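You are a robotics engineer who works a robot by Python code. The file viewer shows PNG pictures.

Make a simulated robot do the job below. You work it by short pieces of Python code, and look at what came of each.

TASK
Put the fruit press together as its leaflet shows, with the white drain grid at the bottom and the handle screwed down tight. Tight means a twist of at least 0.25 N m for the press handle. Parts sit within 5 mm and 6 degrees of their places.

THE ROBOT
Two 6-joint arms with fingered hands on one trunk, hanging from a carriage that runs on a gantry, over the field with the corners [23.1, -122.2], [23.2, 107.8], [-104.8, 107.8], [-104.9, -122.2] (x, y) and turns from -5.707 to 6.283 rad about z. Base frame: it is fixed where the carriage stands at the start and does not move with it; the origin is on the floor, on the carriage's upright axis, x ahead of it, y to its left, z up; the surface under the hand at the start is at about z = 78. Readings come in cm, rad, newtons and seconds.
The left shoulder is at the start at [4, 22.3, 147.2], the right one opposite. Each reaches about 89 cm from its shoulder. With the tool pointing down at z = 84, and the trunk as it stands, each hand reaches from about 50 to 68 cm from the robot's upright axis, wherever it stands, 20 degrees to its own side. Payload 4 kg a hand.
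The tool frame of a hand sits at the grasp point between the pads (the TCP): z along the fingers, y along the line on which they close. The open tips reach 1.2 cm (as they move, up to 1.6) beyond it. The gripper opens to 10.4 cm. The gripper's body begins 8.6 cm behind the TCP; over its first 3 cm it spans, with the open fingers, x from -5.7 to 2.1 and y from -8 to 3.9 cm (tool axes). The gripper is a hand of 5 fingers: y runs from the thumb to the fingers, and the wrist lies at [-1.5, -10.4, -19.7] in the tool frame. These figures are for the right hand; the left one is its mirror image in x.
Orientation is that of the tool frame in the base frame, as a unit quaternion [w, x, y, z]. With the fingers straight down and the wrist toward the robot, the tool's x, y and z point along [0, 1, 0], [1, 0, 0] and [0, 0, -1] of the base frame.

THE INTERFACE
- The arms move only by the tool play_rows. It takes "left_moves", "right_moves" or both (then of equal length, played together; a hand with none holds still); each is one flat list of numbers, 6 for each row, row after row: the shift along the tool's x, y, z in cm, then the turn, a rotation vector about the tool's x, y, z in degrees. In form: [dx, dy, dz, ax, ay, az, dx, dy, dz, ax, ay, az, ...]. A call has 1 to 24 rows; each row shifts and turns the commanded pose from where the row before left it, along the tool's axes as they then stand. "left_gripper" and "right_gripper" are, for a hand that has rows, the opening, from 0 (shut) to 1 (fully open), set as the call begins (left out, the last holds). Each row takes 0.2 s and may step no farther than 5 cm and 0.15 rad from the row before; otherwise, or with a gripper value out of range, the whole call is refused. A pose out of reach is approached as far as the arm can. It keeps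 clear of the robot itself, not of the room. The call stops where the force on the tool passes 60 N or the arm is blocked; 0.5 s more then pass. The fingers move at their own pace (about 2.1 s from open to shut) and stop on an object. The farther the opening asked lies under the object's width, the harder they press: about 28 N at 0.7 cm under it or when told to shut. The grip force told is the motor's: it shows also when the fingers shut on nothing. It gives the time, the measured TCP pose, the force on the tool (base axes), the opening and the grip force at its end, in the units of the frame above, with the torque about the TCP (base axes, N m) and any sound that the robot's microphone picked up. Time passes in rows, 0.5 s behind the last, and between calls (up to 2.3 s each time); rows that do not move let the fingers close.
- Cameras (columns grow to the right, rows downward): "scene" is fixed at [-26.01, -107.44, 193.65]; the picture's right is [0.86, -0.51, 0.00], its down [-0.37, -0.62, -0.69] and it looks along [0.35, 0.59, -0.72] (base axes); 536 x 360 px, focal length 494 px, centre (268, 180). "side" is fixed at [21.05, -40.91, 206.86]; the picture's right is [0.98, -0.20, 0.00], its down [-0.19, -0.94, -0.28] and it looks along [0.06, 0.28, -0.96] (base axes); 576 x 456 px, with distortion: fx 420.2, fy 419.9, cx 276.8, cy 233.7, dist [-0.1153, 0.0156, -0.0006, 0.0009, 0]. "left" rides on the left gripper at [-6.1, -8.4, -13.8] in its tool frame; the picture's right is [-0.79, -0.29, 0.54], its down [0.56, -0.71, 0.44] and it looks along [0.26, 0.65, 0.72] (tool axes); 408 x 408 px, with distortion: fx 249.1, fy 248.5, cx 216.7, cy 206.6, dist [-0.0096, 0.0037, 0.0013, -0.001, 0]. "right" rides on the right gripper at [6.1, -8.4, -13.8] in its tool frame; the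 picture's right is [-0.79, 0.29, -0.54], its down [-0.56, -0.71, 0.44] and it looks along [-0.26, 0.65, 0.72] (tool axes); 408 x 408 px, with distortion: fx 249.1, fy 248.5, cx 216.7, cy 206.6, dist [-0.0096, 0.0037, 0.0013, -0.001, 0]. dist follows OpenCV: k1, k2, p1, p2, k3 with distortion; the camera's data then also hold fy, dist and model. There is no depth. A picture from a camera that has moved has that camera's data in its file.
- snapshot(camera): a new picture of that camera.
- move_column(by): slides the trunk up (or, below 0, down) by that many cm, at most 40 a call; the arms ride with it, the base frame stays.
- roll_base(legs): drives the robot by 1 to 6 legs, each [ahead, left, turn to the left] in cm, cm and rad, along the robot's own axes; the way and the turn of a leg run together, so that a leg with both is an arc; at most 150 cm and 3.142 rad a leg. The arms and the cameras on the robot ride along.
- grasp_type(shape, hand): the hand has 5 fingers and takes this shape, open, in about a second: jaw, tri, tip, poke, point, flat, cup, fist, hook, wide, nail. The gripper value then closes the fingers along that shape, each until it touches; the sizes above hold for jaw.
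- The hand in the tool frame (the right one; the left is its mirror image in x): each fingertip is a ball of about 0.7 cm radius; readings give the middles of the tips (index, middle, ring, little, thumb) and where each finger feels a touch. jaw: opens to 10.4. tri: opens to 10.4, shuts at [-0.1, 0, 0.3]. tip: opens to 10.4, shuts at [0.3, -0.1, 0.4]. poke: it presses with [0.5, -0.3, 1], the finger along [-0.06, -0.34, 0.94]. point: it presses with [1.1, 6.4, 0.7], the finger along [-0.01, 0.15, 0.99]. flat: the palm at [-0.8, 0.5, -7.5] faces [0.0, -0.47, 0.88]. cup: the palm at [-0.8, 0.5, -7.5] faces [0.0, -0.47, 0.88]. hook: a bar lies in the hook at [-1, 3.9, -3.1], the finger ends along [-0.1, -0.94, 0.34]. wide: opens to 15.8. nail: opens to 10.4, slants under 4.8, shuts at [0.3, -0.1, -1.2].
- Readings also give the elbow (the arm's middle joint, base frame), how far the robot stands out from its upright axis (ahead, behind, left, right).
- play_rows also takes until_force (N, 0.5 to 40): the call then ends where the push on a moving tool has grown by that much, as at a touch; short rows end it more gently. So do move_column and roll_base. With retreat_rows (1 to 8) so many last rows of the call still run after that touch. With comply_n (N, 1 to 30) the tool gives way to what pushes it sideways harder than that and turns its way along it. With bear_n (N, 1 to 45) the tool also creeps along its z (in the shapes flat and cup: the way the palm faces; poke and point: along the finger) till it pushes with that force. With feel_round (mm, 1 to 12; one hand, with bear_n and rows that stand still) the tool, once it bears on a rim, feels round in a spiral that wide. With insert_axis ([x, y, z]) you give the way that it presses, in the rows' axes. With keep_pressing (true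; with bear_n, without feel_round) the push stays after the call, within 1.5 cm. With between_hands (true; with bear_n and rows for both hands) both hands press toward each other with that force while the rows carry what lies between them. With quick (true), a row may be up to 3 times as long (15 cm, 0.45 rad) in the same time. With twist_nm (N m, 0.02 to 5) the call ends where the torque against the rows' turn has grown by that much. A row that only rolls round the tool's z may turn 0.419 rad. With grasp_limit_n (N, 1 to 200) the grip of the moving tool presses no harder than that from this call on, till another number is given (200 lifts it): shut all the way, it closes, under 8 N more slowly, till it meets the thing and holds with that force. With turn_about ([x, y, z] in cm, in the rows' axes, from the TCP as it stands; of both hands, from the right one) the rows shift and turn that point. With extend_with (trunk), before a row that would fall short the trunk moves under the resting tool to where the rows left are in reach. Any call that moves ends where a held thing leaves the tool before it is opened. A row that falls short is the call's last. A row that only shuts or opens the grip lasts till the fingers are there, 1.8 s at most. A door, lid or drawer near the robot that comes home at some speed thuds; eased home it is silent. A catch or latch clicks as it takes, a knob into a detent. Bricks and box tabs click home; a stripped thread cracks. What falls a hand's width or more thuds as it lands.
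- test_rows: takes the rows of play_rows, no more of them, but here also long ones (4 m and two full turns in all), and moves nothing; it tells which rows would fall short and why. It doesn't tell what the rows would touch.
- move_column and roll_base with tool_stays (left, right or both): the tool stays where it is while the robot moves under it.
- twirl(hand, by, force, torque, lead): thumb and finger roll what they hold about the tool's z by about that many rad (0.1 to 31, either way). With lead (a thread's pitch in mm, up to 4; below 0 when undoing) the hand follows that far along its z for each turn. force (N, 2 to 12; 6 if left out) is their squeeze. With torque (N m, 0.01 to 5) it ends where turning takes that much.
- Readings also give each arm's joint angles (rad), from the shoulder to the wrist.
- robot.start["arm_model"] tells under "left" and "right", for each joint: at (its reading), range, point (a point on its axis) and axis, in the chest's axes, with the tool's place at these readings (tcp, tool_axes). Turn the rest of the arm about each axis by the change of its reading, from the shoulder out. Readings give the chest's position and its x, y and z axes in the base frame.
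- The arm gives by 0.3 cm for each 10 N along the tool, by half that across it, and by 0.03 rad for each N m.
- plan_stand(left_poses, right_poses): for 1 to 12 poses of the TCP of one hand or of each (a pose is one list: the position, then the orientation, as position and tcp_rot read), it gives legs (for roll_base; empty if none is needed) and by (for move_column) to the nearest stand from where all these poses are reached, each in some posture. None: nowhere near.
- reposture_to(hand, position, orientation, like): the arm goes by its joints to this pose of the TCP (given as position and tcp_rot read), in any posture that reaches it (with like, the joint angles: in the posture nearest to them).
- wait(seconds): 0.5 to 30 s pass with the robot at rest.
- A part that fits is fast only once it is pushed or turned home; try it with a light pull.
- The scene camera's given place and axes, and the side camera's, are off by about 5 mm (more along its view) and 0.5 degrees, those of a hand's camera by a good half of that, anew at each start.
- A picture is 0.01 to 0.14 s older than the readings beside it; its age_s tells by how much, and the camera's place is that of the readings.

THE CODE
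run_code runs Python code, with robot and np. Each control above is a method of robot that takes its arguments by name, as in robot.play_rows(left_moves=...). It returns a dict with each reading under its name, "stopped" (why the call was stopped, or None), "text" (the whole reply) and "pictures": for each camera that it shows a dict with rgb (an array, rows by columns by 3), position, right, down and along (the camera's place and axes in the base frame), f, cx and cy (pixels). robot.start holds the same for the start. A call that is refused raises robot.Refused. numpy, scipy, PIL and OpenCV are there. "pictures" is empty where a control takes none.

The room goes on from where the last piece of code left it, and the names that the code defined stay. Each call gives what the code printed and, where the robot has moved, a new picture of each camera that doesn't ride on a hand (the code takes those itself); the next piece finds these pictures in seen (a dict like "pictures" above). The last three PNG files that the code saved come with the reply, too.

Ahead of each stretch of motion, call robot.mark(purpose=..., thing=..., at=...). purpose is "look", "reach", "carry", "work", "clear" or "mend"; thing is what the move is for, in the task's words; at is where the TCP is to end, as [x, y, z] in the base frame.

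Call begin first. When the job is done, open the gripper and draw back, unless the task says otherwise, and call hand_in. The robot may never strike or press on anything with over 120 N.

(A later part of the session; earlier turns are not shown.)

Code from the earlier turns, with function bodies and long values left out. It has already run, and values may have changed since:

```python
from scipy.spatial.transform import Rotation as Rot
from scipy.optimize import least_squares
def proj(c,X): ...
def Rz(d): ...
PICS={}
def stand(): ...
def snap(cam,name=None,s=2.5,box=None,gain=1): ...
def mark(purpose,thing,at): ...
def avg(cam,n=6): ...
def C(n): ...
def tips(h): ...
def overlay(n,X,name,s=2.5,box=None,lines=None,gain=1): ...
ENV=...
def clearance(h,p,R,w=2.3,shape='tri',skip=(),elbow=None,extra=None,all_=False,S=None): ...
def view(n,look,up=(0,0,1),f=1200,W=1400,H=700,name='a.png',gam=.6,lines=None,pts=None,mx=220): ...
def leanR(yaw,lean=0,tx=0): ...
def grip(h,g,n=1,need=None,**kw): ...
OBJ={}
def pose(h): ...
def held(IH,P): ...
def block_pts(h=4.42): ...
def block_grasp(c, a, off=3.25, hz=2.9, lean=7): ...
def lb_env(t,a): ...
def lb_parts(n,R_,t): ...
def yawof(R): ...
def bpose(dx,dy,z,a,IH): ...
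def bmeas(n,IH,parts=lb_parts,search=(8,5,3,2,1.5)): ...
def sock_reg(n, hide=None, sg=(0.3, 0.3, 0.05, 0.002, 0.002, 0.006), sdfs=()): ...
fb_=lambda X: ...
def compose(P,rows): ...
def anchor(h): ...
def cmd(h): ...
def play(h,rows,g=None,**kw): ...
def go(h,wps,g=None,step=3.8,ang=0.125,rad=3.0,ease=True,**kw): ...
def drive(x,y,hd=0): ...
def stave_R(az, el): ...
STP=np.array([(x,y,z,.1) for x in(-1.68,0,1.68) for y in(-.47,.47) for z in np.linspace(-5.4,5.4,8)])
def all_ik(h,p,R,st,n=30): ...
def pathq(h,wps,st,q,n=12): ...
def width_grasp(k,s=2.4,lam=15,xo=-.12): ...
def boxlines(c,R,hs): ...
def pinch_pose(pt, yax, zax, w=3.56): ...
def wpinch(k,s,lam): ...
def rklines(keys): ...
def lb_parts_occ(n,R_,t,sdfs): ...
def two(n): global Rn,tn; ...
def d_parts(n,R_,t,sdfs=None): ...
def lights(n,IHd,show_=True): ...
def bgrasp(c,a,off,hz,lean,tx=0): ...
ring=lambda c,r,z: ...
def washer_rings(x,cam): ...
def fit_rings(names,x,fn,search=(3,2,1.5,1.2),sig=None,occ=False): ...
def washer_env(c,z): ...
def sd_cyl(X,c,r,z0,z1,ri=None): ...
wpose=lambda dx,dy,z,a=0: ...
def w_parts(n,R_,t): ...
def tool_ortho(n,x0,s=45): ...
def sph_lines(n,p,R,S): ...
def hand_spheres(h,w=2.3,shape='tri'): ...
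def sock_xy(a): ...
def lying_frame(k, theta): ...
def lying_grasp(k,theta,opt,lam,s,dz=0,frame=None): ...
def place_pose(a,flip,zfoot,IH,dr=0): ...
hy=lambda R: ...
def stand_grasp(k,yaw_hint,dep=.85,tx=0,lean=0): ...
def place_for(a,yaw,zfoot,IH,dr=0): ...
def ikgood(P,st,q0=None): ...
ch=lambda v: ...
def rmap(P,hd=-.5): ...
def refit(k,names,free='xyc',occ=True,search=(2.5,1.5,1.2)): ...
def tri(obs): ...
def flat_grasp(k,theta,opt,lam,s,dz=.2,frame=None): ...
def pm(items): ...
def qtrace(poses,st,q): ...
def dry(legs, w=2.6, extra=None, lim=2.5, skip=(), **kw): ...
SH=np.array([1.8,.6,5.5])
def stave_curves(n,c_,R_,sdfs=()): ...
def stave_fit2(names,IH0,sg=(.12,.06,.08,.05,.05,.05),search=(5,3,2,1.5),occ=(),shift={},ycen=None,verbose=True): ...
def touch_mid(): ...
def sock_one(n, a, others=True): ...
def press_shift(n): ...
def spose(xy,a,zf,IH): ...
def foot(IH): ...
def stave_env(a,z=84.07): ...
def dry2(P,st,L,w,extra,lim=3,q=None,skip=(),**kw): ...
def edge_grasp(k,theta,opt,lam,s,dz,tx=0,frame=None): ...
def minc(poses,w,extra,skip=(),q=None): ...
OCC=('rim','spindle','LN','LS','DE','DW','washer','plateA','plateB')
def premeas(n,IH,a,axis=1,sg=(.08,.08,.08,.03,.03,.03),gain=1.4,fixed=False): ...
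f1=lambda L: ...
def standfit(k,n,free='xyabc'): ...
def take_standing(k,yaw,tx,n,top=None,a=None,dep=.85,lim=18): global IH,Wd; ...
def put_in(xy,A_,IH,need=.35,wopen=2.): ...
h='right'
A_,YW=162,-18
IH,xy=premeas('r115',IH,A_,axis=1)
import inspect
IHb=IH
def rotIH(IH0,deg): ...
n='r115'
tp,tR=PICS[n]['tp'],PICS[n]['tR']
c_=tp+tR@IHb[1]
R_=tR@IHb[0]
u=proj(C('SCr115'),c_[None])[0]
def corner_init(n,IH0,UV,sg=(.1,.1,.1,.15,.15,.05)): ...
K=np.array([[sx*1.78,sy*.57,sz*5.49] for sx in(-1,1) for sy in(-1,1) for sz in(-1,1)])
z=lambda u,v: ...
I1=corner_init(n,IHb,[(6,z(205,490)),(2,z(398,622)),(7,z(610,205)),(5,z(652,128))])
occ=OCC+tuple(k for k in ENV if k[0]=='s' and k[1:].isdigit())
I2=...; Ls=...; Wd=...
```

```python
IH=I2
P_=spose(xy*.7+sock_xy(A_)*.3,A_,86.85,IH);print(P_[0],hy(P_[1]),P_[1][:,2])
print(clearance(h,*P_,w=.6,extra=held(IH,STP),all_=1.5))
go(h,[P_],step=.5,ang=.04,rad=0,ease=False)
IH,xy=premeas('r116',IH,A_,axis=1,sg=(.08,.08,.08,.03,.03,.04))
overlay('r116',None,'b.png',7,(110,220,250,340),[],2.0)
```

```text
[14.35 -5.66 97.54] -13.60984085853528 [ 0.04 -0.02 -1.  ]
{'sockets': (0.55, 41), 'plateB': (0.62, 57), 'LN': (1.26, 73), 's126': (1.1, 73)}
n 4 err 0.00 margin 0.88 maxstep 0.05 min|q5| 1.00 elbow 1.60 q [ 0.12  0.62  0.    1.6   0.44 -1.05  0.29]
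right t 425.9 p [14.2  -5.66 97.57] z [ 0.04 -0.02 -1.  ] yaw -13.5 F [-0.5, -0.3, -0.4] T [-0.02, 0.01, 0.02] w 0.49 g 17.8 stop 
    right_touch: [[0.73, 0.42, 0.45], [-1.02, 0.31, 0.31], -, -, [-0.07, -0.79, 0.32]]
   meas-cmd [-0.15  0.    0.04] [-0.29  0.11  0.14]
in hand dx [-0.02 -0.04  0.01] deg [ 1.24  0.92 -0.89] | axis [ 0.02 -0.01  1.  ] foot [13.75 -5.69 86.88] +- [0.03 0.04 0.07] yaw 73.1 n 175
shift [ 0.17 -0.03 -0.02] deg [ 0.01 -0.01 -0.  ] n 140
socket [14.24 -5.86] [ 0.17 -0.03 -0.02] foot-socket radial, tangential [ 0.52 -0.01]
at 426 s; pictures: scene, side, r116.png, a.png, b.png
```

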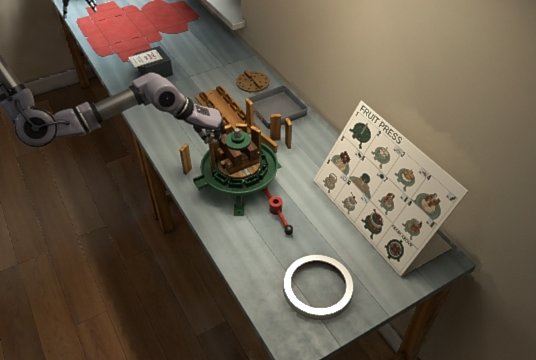

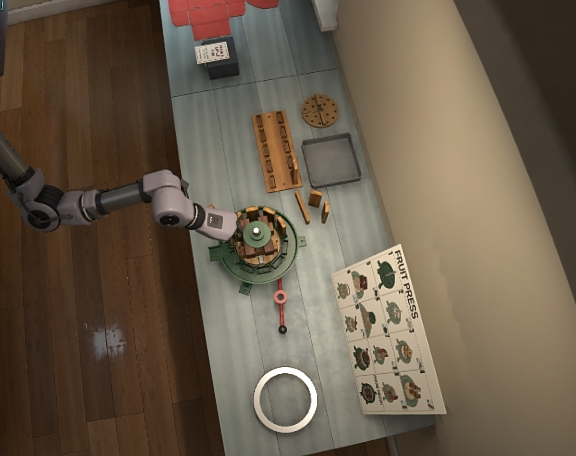

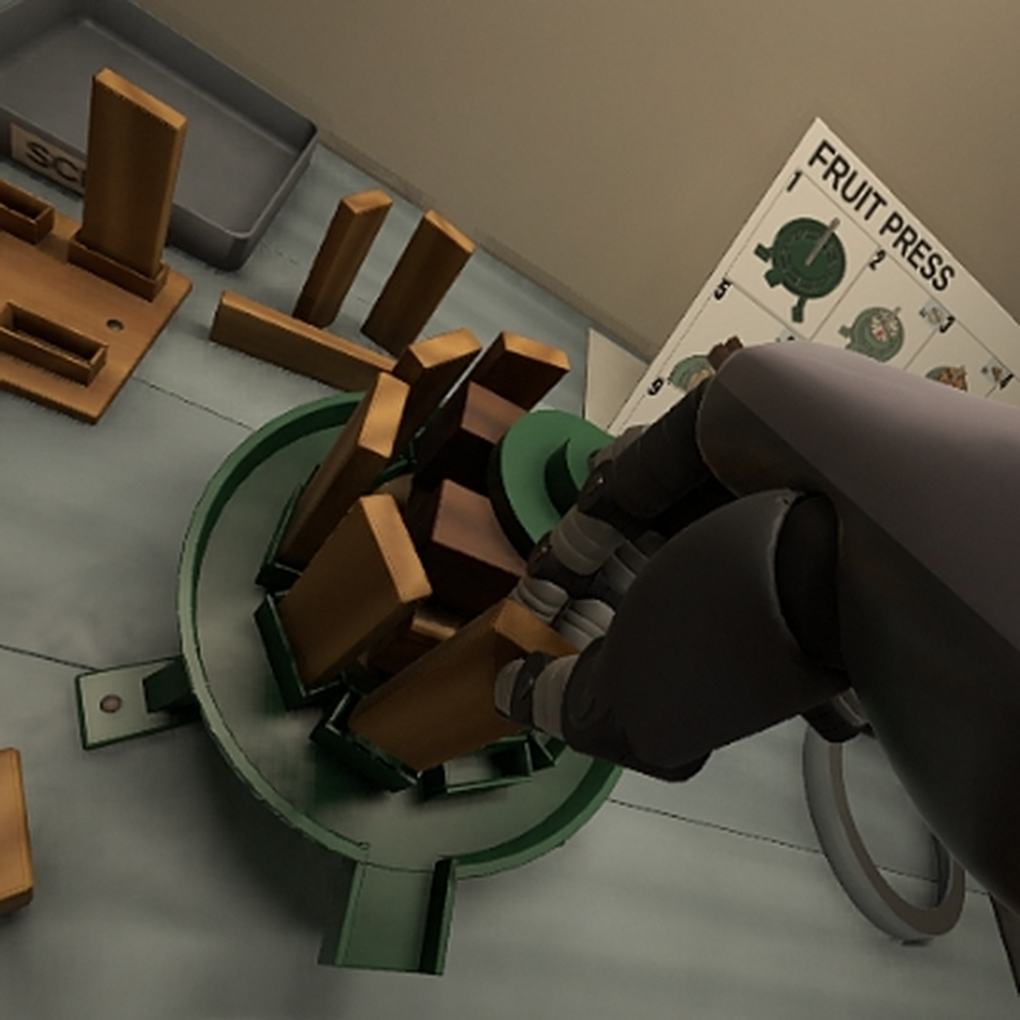

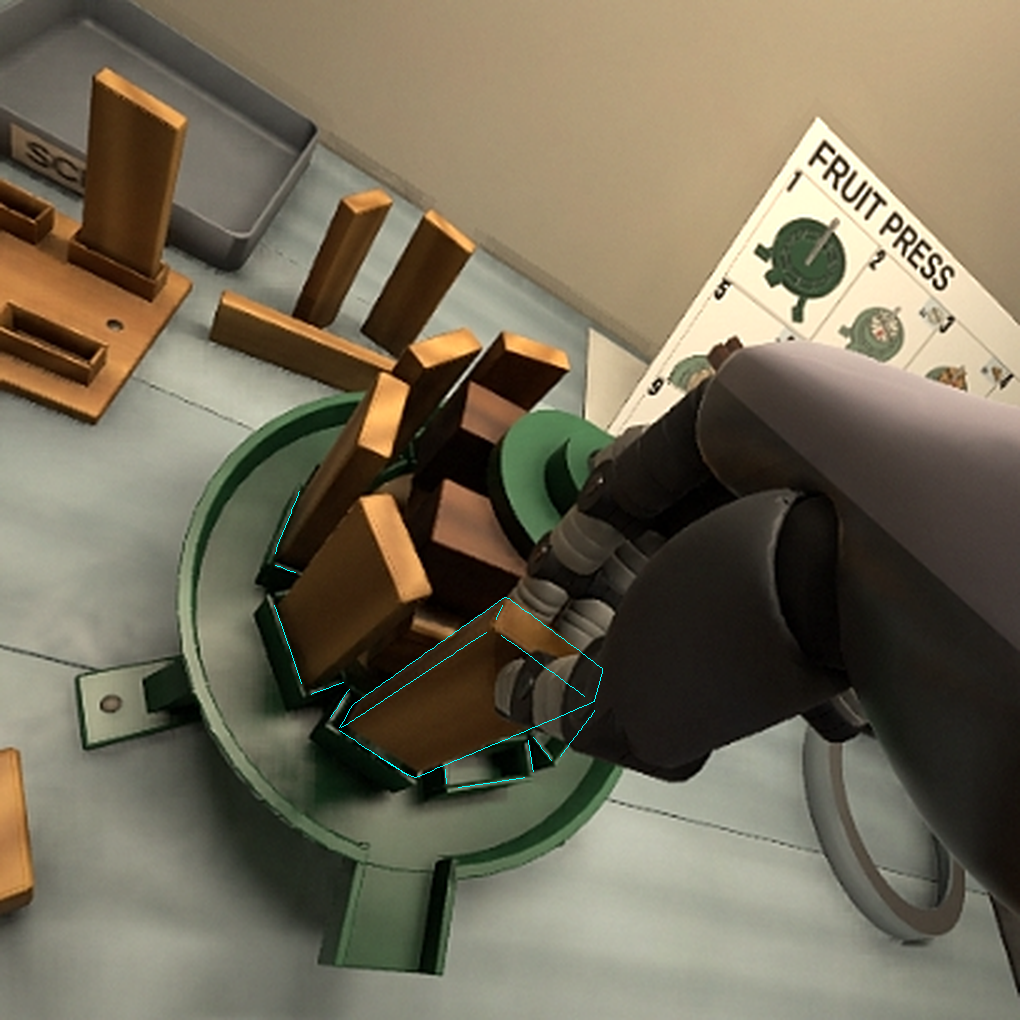

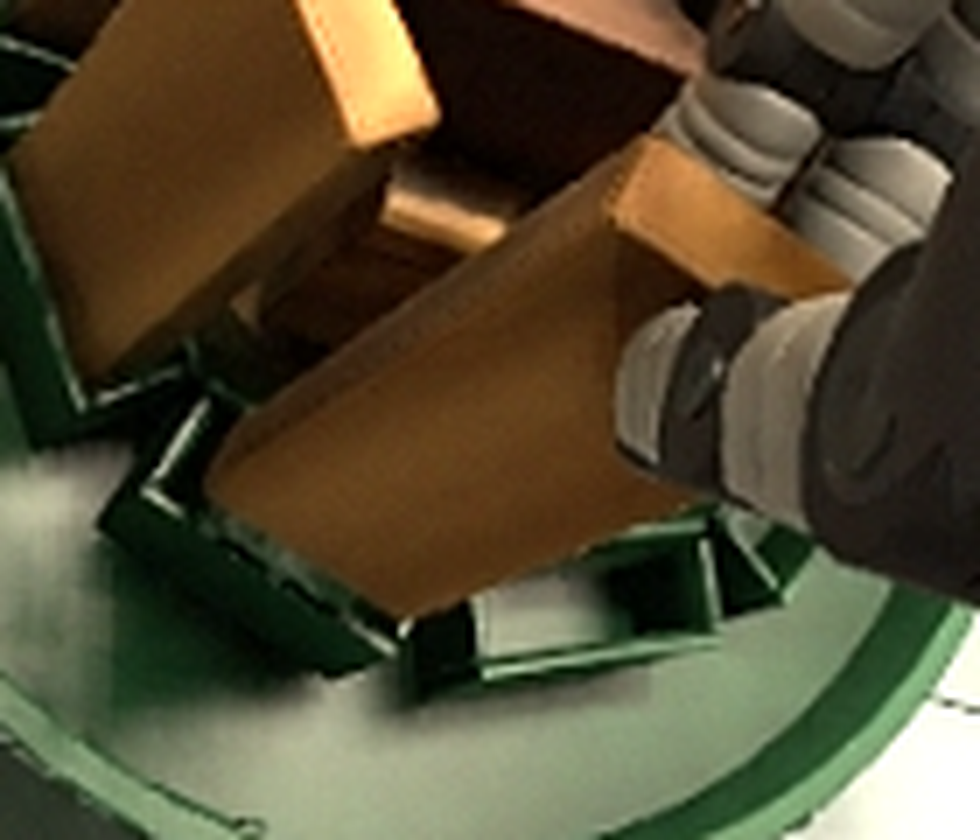

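```python
IH=I2
ft,Rs=foot(IH);print(ft,yawof(Rs),sock_xy(A_))
ft,r=put_in(np.array([14.14,-5.84]),A_,IH)
snap('right','r117')
```

```text
[13.98 -5.88 86.89] 72.14260001456952 [14.08 -5.83]
release at foot z 85.7 clearance 0.41 {'washer': (0.41, 5)}
n 4 err 0.00 margin 0.92 maxstep 0.01 min|q5| 1.02 elbow 1.57 q [ 0.12  0.61  0.    1.57  0.43 -1.02  0.28]
right t 427.4 p [14.34 -5.71 96.22] z [ 0.04 -0.02 -1.  ] yaw -13.7 F [-0.9, -0.5, -0.6] T [0.02, 0.02, 0.03] w 0.49 g 18.3 stop 
    right_touch: [[0.65, 0.41, 0.37], [-1.05, 0.36, 0.3], -, -, [-0.14, -0.8, 0.28]]
   meas-cmd [-0.   -0.03 -0.17] [-0.22  0.05 -0.07]
foot [14.13 -5.91 85.53] err [-0.01 -0.07] yaw 71.9 [0. 0. 1.]
at 427 s; pictures: scene, side, r117.png
```

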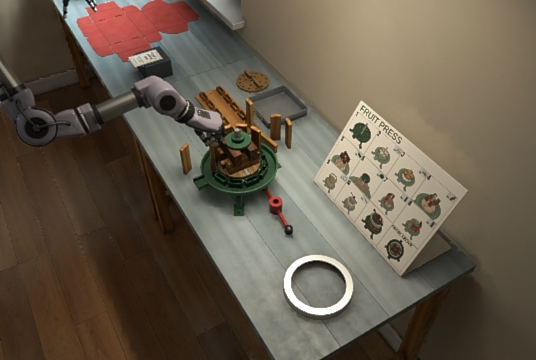

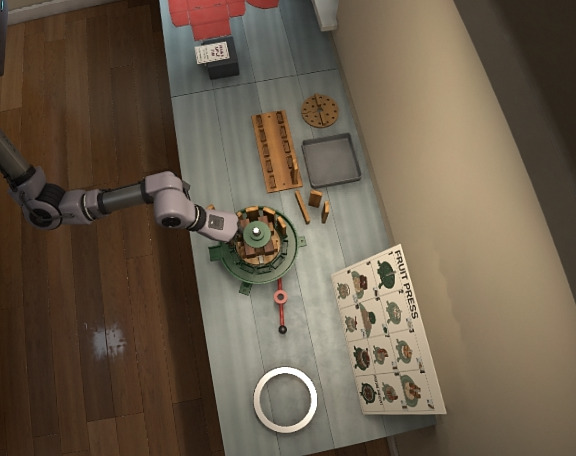

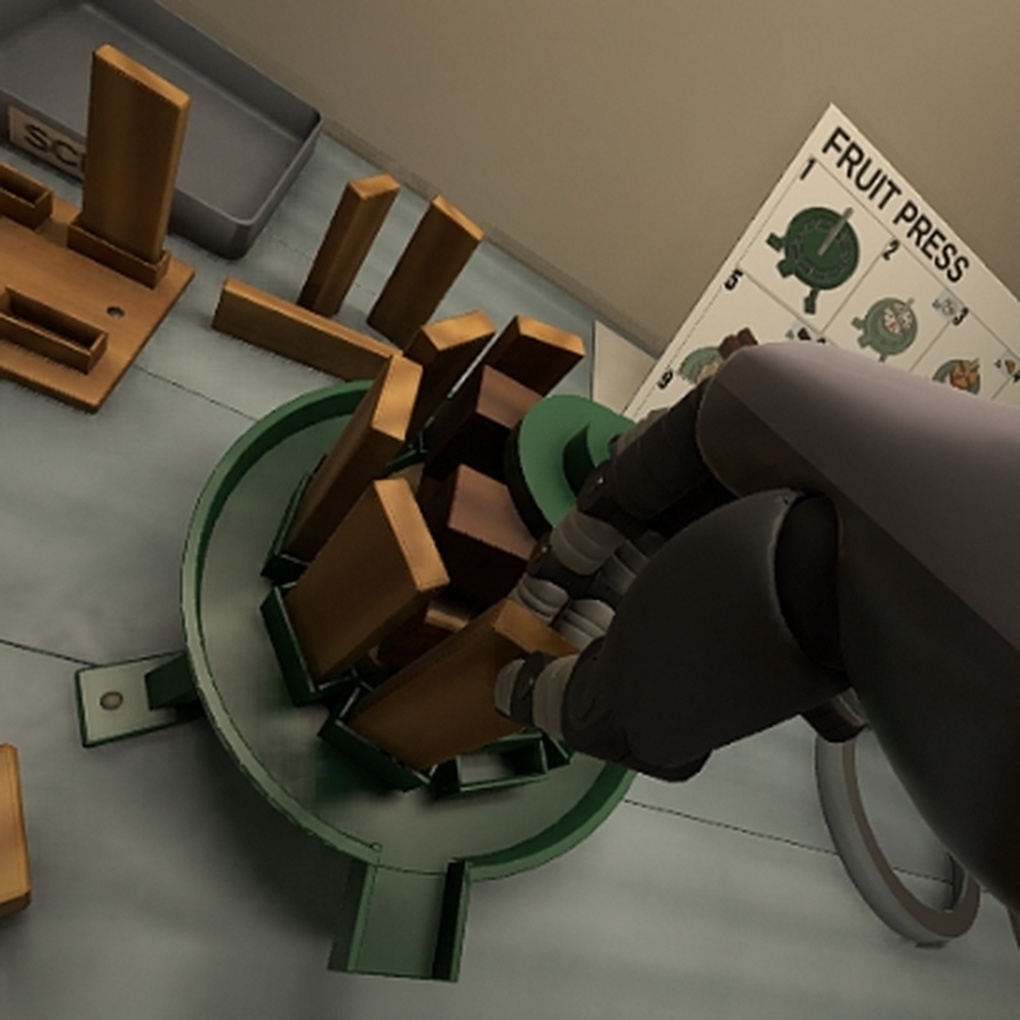

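```python
p,R=pose(h)
mark('clear','stave',p+[-1,1,3])
grip(h,.185,1)
snap('right','r118')
ENV['s162']=stave_env(162)
g,I_=stand_grasp('Sc',-59,tx=-8);pre=(g[0]+[0,0,3.5],g[1]);print(g[0],hy(g[1]))
p,R=cmd(h)
L1=[(p+[-.3,0,2.6],R),(p+[-3.5,3,3],leanR(-30,0,-5)),pre]
dry([L1,[g]],w=2.7,lim=2)
```

```text
right t 428.9 p [14.34 -5.72 96.24] z [ 0.04 -0.02 -1.  ] yaw -13.7 F [-0.3, 0.4, -0.5] T [0.02, 0.0, 0.02] w 1.85 g 0.1 stop 
   meas-cmd [-0.   -0.04 -0.1 ] [-0.16  0.05 -0.05]
[ 9.04  4.47 88.69] -59.440382615450346
9 rows clear {'spindle': (1.63, 'sph6', 'row0'), 'Sc': (1.98, 'sph20', 'row8')}
   e 0.01 margin 0.49 q1 0.09..0.64 q3 1.60..1.81 q5 -1.26..-1.06 dj 0.18
1 rows clear {'Sc': (0.56, 'sph20', 'row0')}
   e 0.00 margin 0.49 q1 0.09..0.09 q3 1.49..1.49 q5 -1.17..-1.17 dj 0.00
at 429 s; pictures: scene, side, r118.png
```

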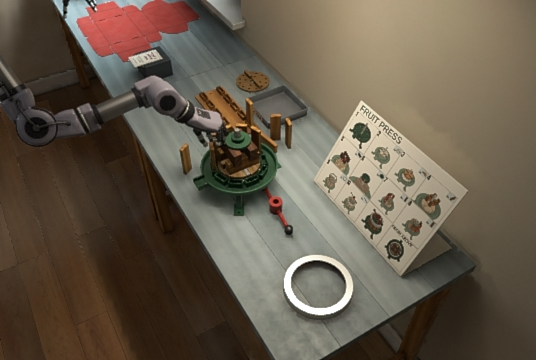

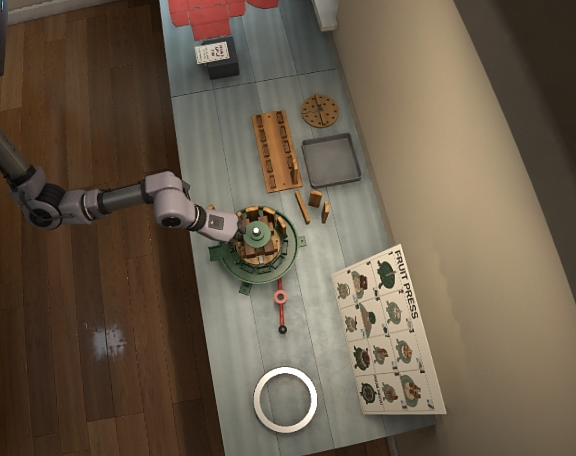

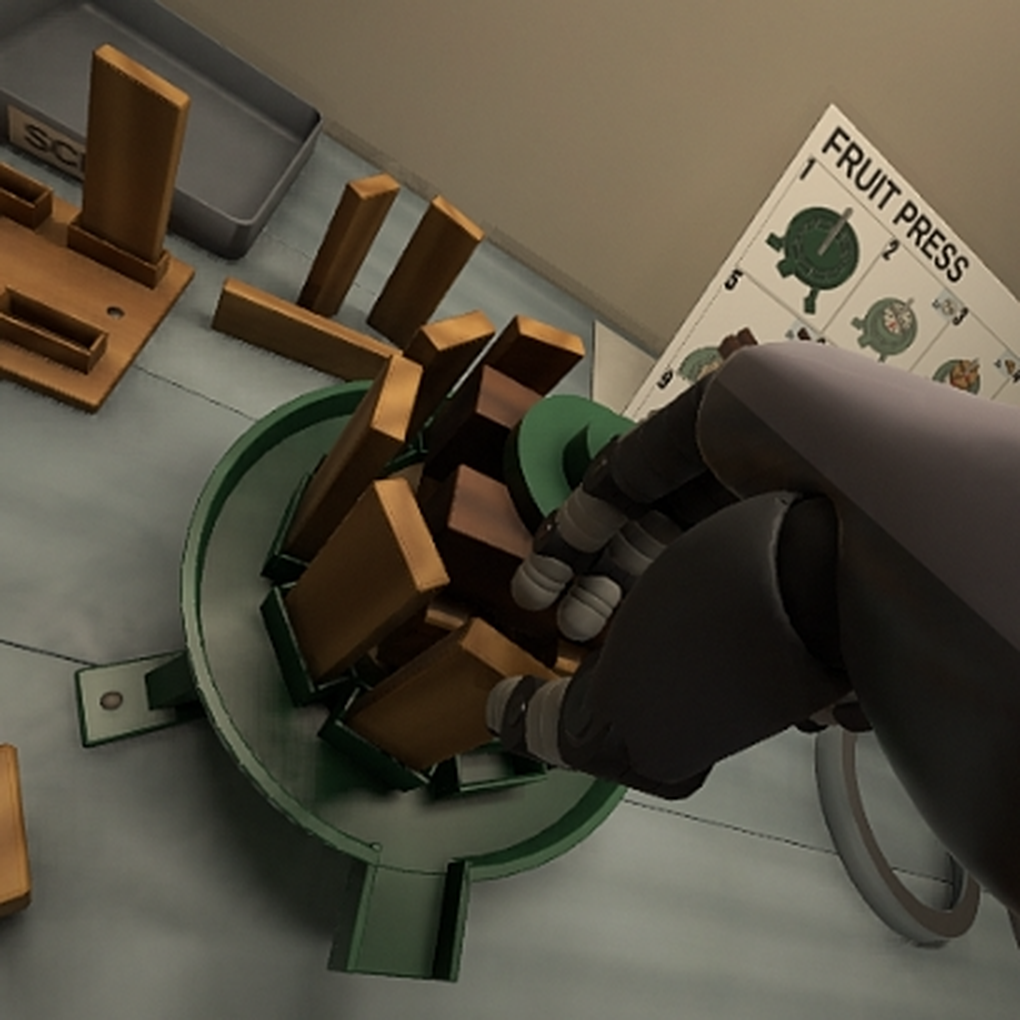

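```python
mark('reach','stave',g[0])
go(h,L1,rad=2)
snap('right','r119');standfit('Sc','r119',free='xyc')
```

```text
n 9 err 0.01 margin 0.49 maxstep 0.18 min|q5| 1.06 elbow 1.60 q [ 0.04  0.09  0.    1.6  -0.6  -1.26  1.13]
right t 431.1 p [ 9.16  4.54 92.31] z [ 0.07 -0.12 -0.99] yaw -59.6 F [0.2, 0.8, 0.4] T [0.02, -0.02, -0.03] w 1.82 g 0.2 stop 
   meas-cmd [0.12 0.07 0.12] [ 0.22  0.01 -0.14]
Sc [ 8.94  4.44 83.65] 30.6 -> c [ 8.91  4.35 83.65] yaw 31.9 size [ 3.52  1.11 10.94] n 118 med 0.24
top [ 8.91  4.35 89.15] [0. 0. 1.]
at 431 s; pictures: scene, side, r119.png, a.png
```

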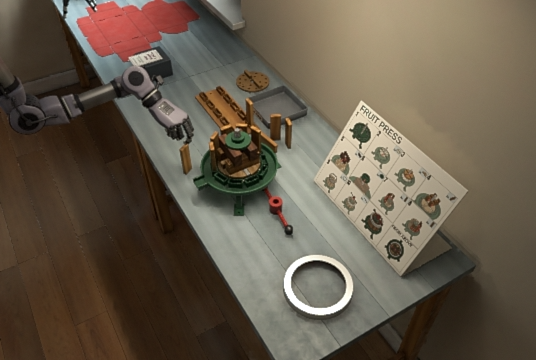

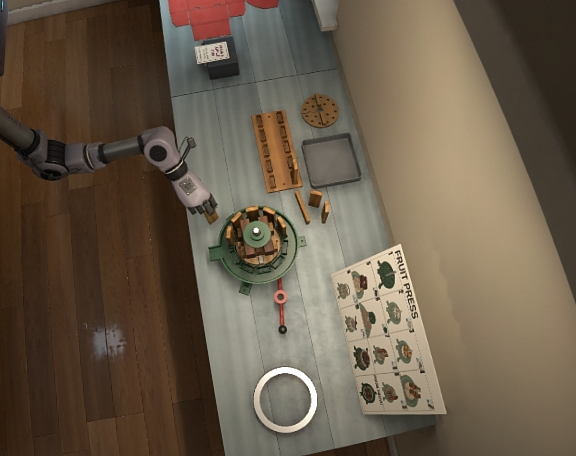

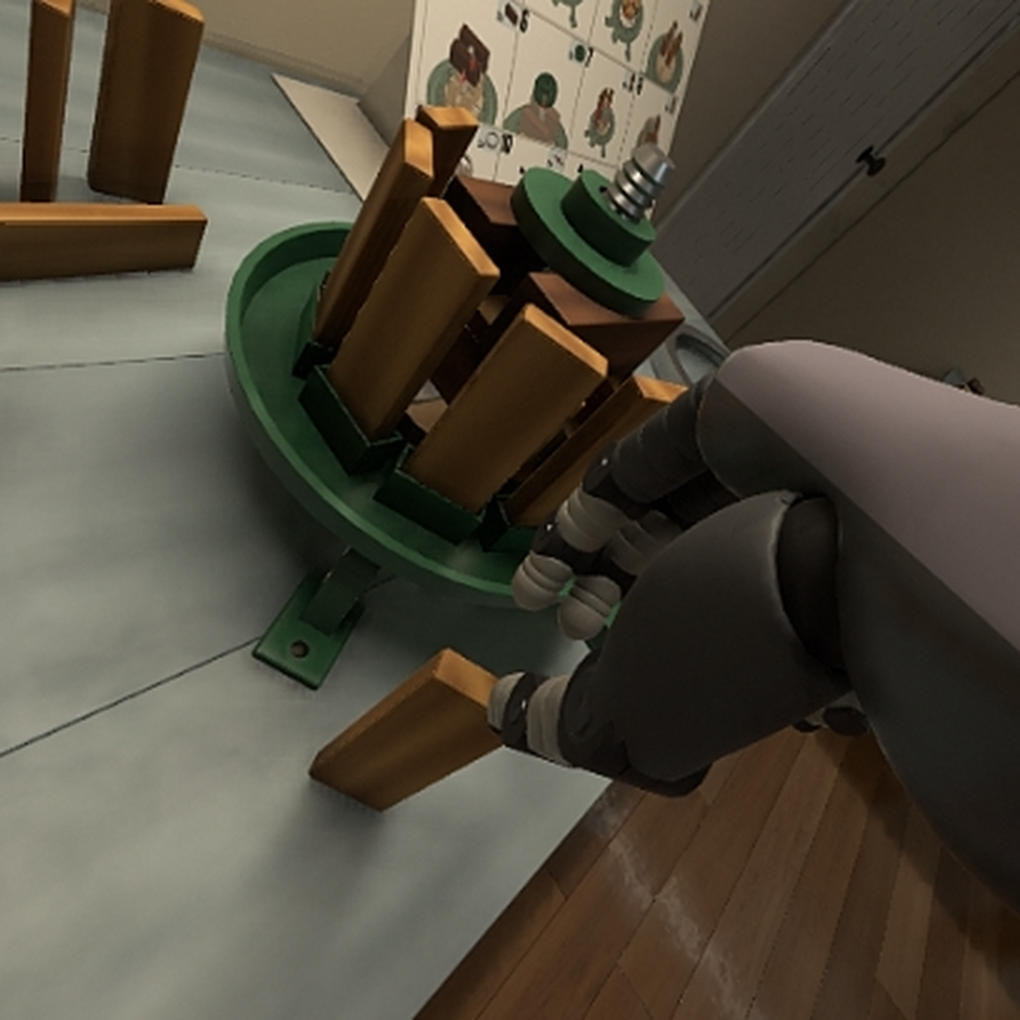

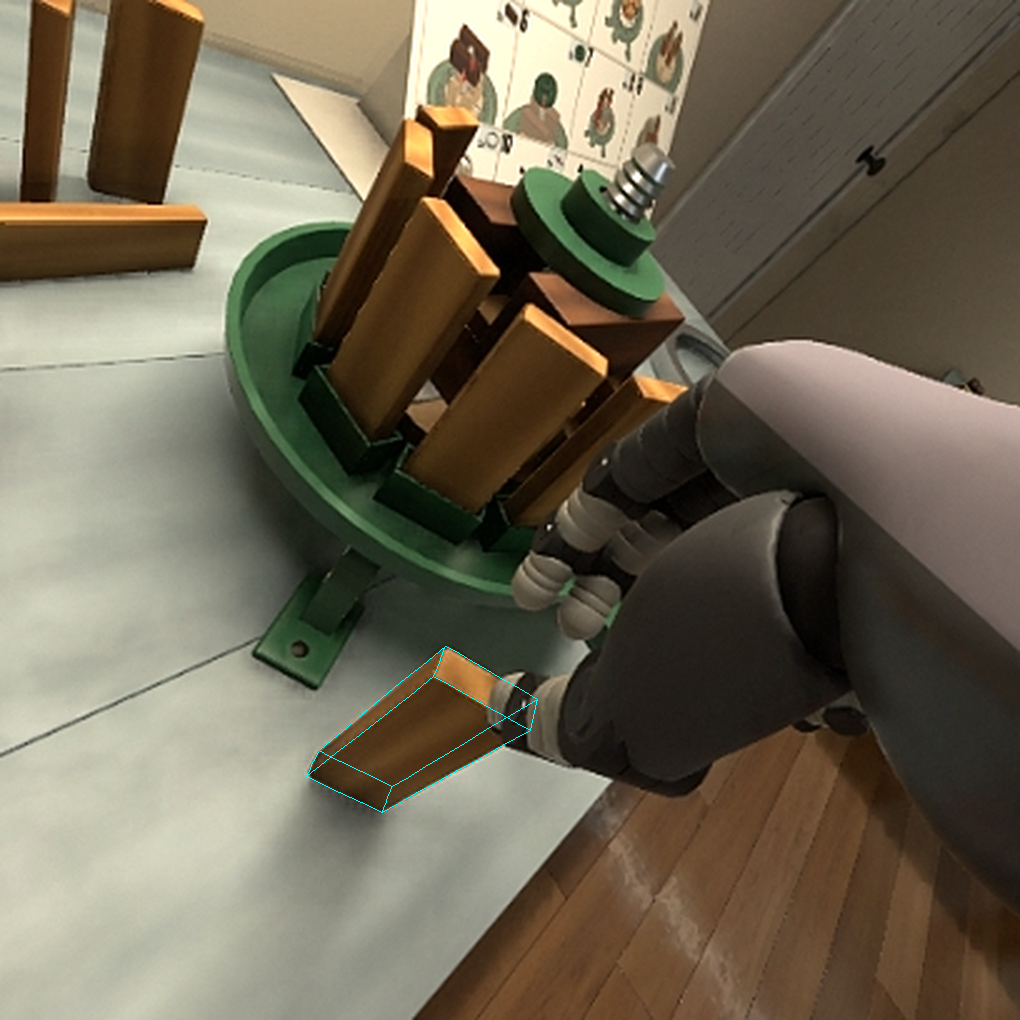

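```python
def take_standing(k,yaw,tx,n,top=None,a=None,dep=.85,lim=18,op=None):
    global IH,Wd
    c,R_,hs=OBJ[k]
    if top is not None: OBJ[k]=(np.array(top,float)-[0,0,5.5],Rz(a),hs)
    g,I_=stand_grasp(k,yaw,dep=dep,tx=tx);c,R_,hs=OBJ[k]
    go(h,[(g[0]+[0,0,1.7],g[1]),g],g=op,step=1.3,rad=1);d=(tips(h)[[0,1,4]]-c)@R_;print(d.round(2).tolist())
    r=grip(h,0,3,need=10,grasp_limit_n=lim);print(((tips(h)[[0,1,4]]-c)@R_).round(2).tolist())
    p,R=pose(h);IH=(R.T@R_,R.T@(c-p));ENV.pop(k,None)
    snap('right',n);IH,Wd,Ls=stave_fit2([n],IH,sg=(.1,.15,.08,.03,.02,.05),ycen=(1,touch_mid()),occ=('rackE',));overlay(n,None,'a.png',2.5,None,Ls,1.4)
take_standing('Sc',-58,-8,'r120',top=(8.92,4.37,89.1),a=31.5,op=.26)
```

```text
n 5 err 0.01 margin 0.49 maxstep 0.03 min|q5| 1.15 elbow 1.49 q [ 0.03  0.09  0.    1.49 -0.62 -1.15  1.19]
right t 432.4 p [ 9.11  4.54 88.69] z [ 0.07 -0.11 -0.99] yaw -58.8 F [1.4, 0.0, 0.4] T [0.0, -0.01, 0.04] w 2.46 g 0.1 stop 
   meas-cmd [0.09 0.14 0.06] [ 0.28  0.08 -0.25]
[[0.97, -2.08, 4.96], [-0.81, -2.07, 4.96], [0.23, 2.07, 4.51]]
right t 434.3 p [ 9.06  4.55 88.68] z [ 0.07 -0.11 -0.99] yaw -58.8 F [0.1, 0.6, 0.5] T [0.03, 0.01, 0.03] w 0.51 g 18.7 stop 
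    right_touch: [[0.57, 0.74, 0.46], [-1.01, 0.69, 0.35], -, -, [-0.11, -0.52, 0.36]]
   meas-cmd [0.02 0.1  0.03] [ 0.21  0.06 -0.18]
[[0.83, -1.12, 4.83], [-0.7, -1.2, 4.86], [0.1, 0.99, 4.66]]
in hand dx [-0.03  0.08  0.03] deg [-0.49 -0.47 -1.76] | axis [0.01 0.01 1.  ] foot [ 8.88  4.14 78.09] +- [0.02 0.04 0.07] yaw 33.2 n 181
at 434 s; pictures: scene, side, r120.png, a.png
```

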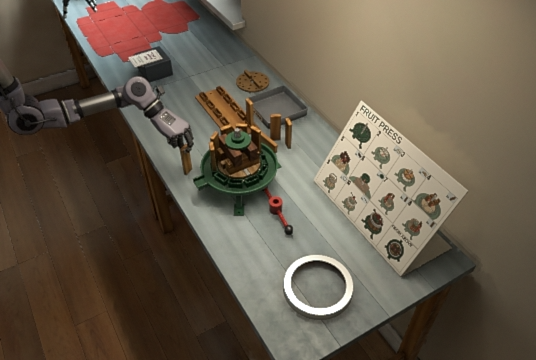

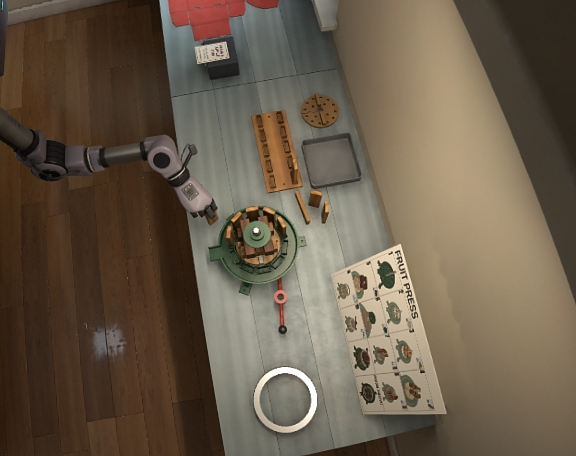

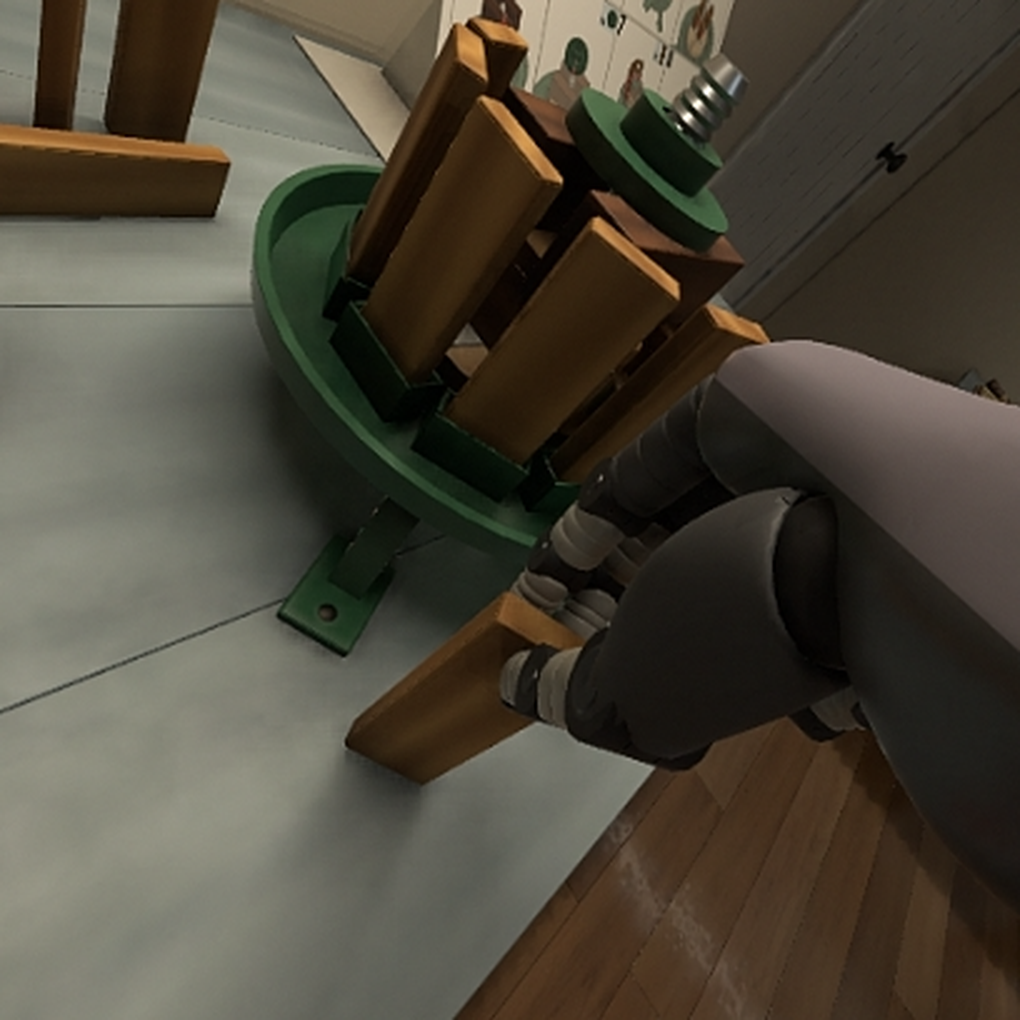

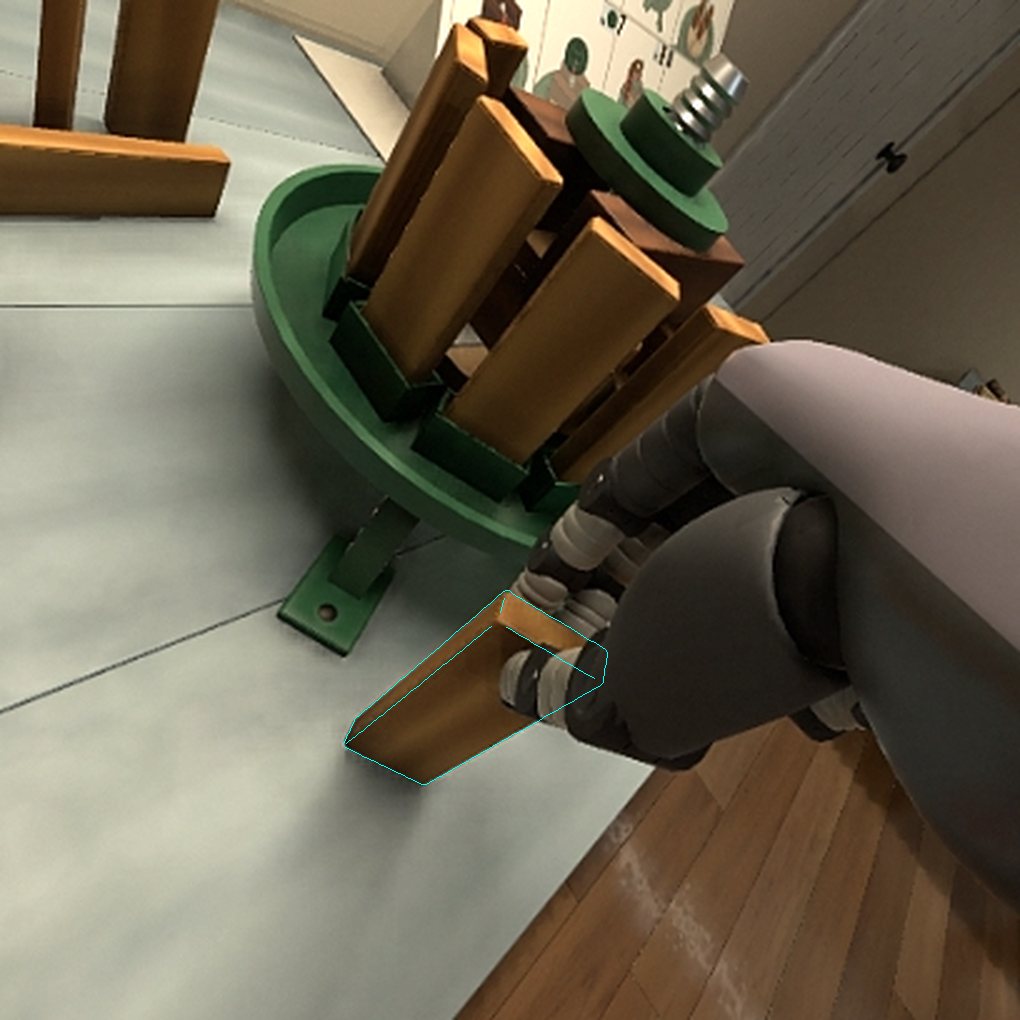

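```python
A_,YW=198,18
p,R=cmd(h);ex=held(IH,STP)
P1=place_for(A_,YW,89,IH,dr=3.5);P2=place_for(A_,YW,87.3,IH,dr=.3)
print(P1[0],P2[0],hy(P2[1]))
L1=[(p+[-.3,0,3],R),(np.array([7.5,0,99.5]),leanR(-30,0,-8)),(np.array([8.,-9,100.2]),leanR(5,0,-8)),P1,P2]
dry([L1],w=.6,extra=ex,lim=2.5)
print(ikgood(place_for(A_,YW,85,IH),stand()))
```

```text
[ 10.53 -11.61  99.6 ] [ 13.57 -10.62  97.9 ] 15.962325858611646
14 rows clear {'table': (1.84, 'sph81', 'row0'), 'sockets': (1.0, 'sph41', 'row13'), 'plateB': (1.12, 'sph57', 'row13'), 'LS': (1.54, 'sph41', 'row13'), 's162': (1.29, 'sph73', 'row13')}
   e 0.01 margin 0.50 q1 0.10..1.10 q3 1.37..1.96 q5 -1.23..-0.59 dj 0.39
(np.float64(0.5323232715481258), array([ 0.19,  0.82,  0.  ,  1.3 ,  1.23, -0.91, -0.62]))
at 434 s; pictures: none, as the robot has not moved
```

```python
mark('carry','stave',place_for(A_,YW,85,IH)[0])
go(h,L1,rad=2,step=3.,ang=.1)
IHb=IH
IH,xy=premeas('r121',IH,A_,axis=1)
overlay('r121',None,'b.png',7,(110,220,250,340),[],2.0)
```

```text
n 17 err 0.00 margin 0.50 maxstep 0.33 min|q5| 0.58 elbow 1.37 q [ 0.16  0.87  0.    1.37  1.25 -0.91 -0.56]
right t 438.2 p [ 13.47 -10.74  97.96] z [ 0.12  0.05 -0.99] yaw 16.0 F [0.4, 0.2, -0.3] T [0.03, -0.03, -0.03] w 0.52 g 18.1 stop 
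    right_touch: [[0.56, 0.68, 0.45], [-1.03, 0.73, 0.26], -, -, [-0.07, -0.55, 0.36]]
   meas-cmd [-0.11 -0.13  0.07] [-0.15 -0.03  0.05]
in hand dx [-0.   -0.03  0.01] deg [ 0.99  0.82 -0.73] | axis [ 0.02 -0.01  1.  ] foot [ 13.46 -10.89  87.35] +- [0.04 0.03 0.07] yaw 108.9 n 168
shift [ 0.1  -0.18 -0.01] deg [ 0.03  0.02 -0.3 ] n 120
socket [ 14.18 -10.89] [ 0.1  -0.18 -0.01] foot-socket radial, tangential [ 0.68 -0.22]
at 438 s; pictures: scene, side, r121.png, a.png, b.png
```

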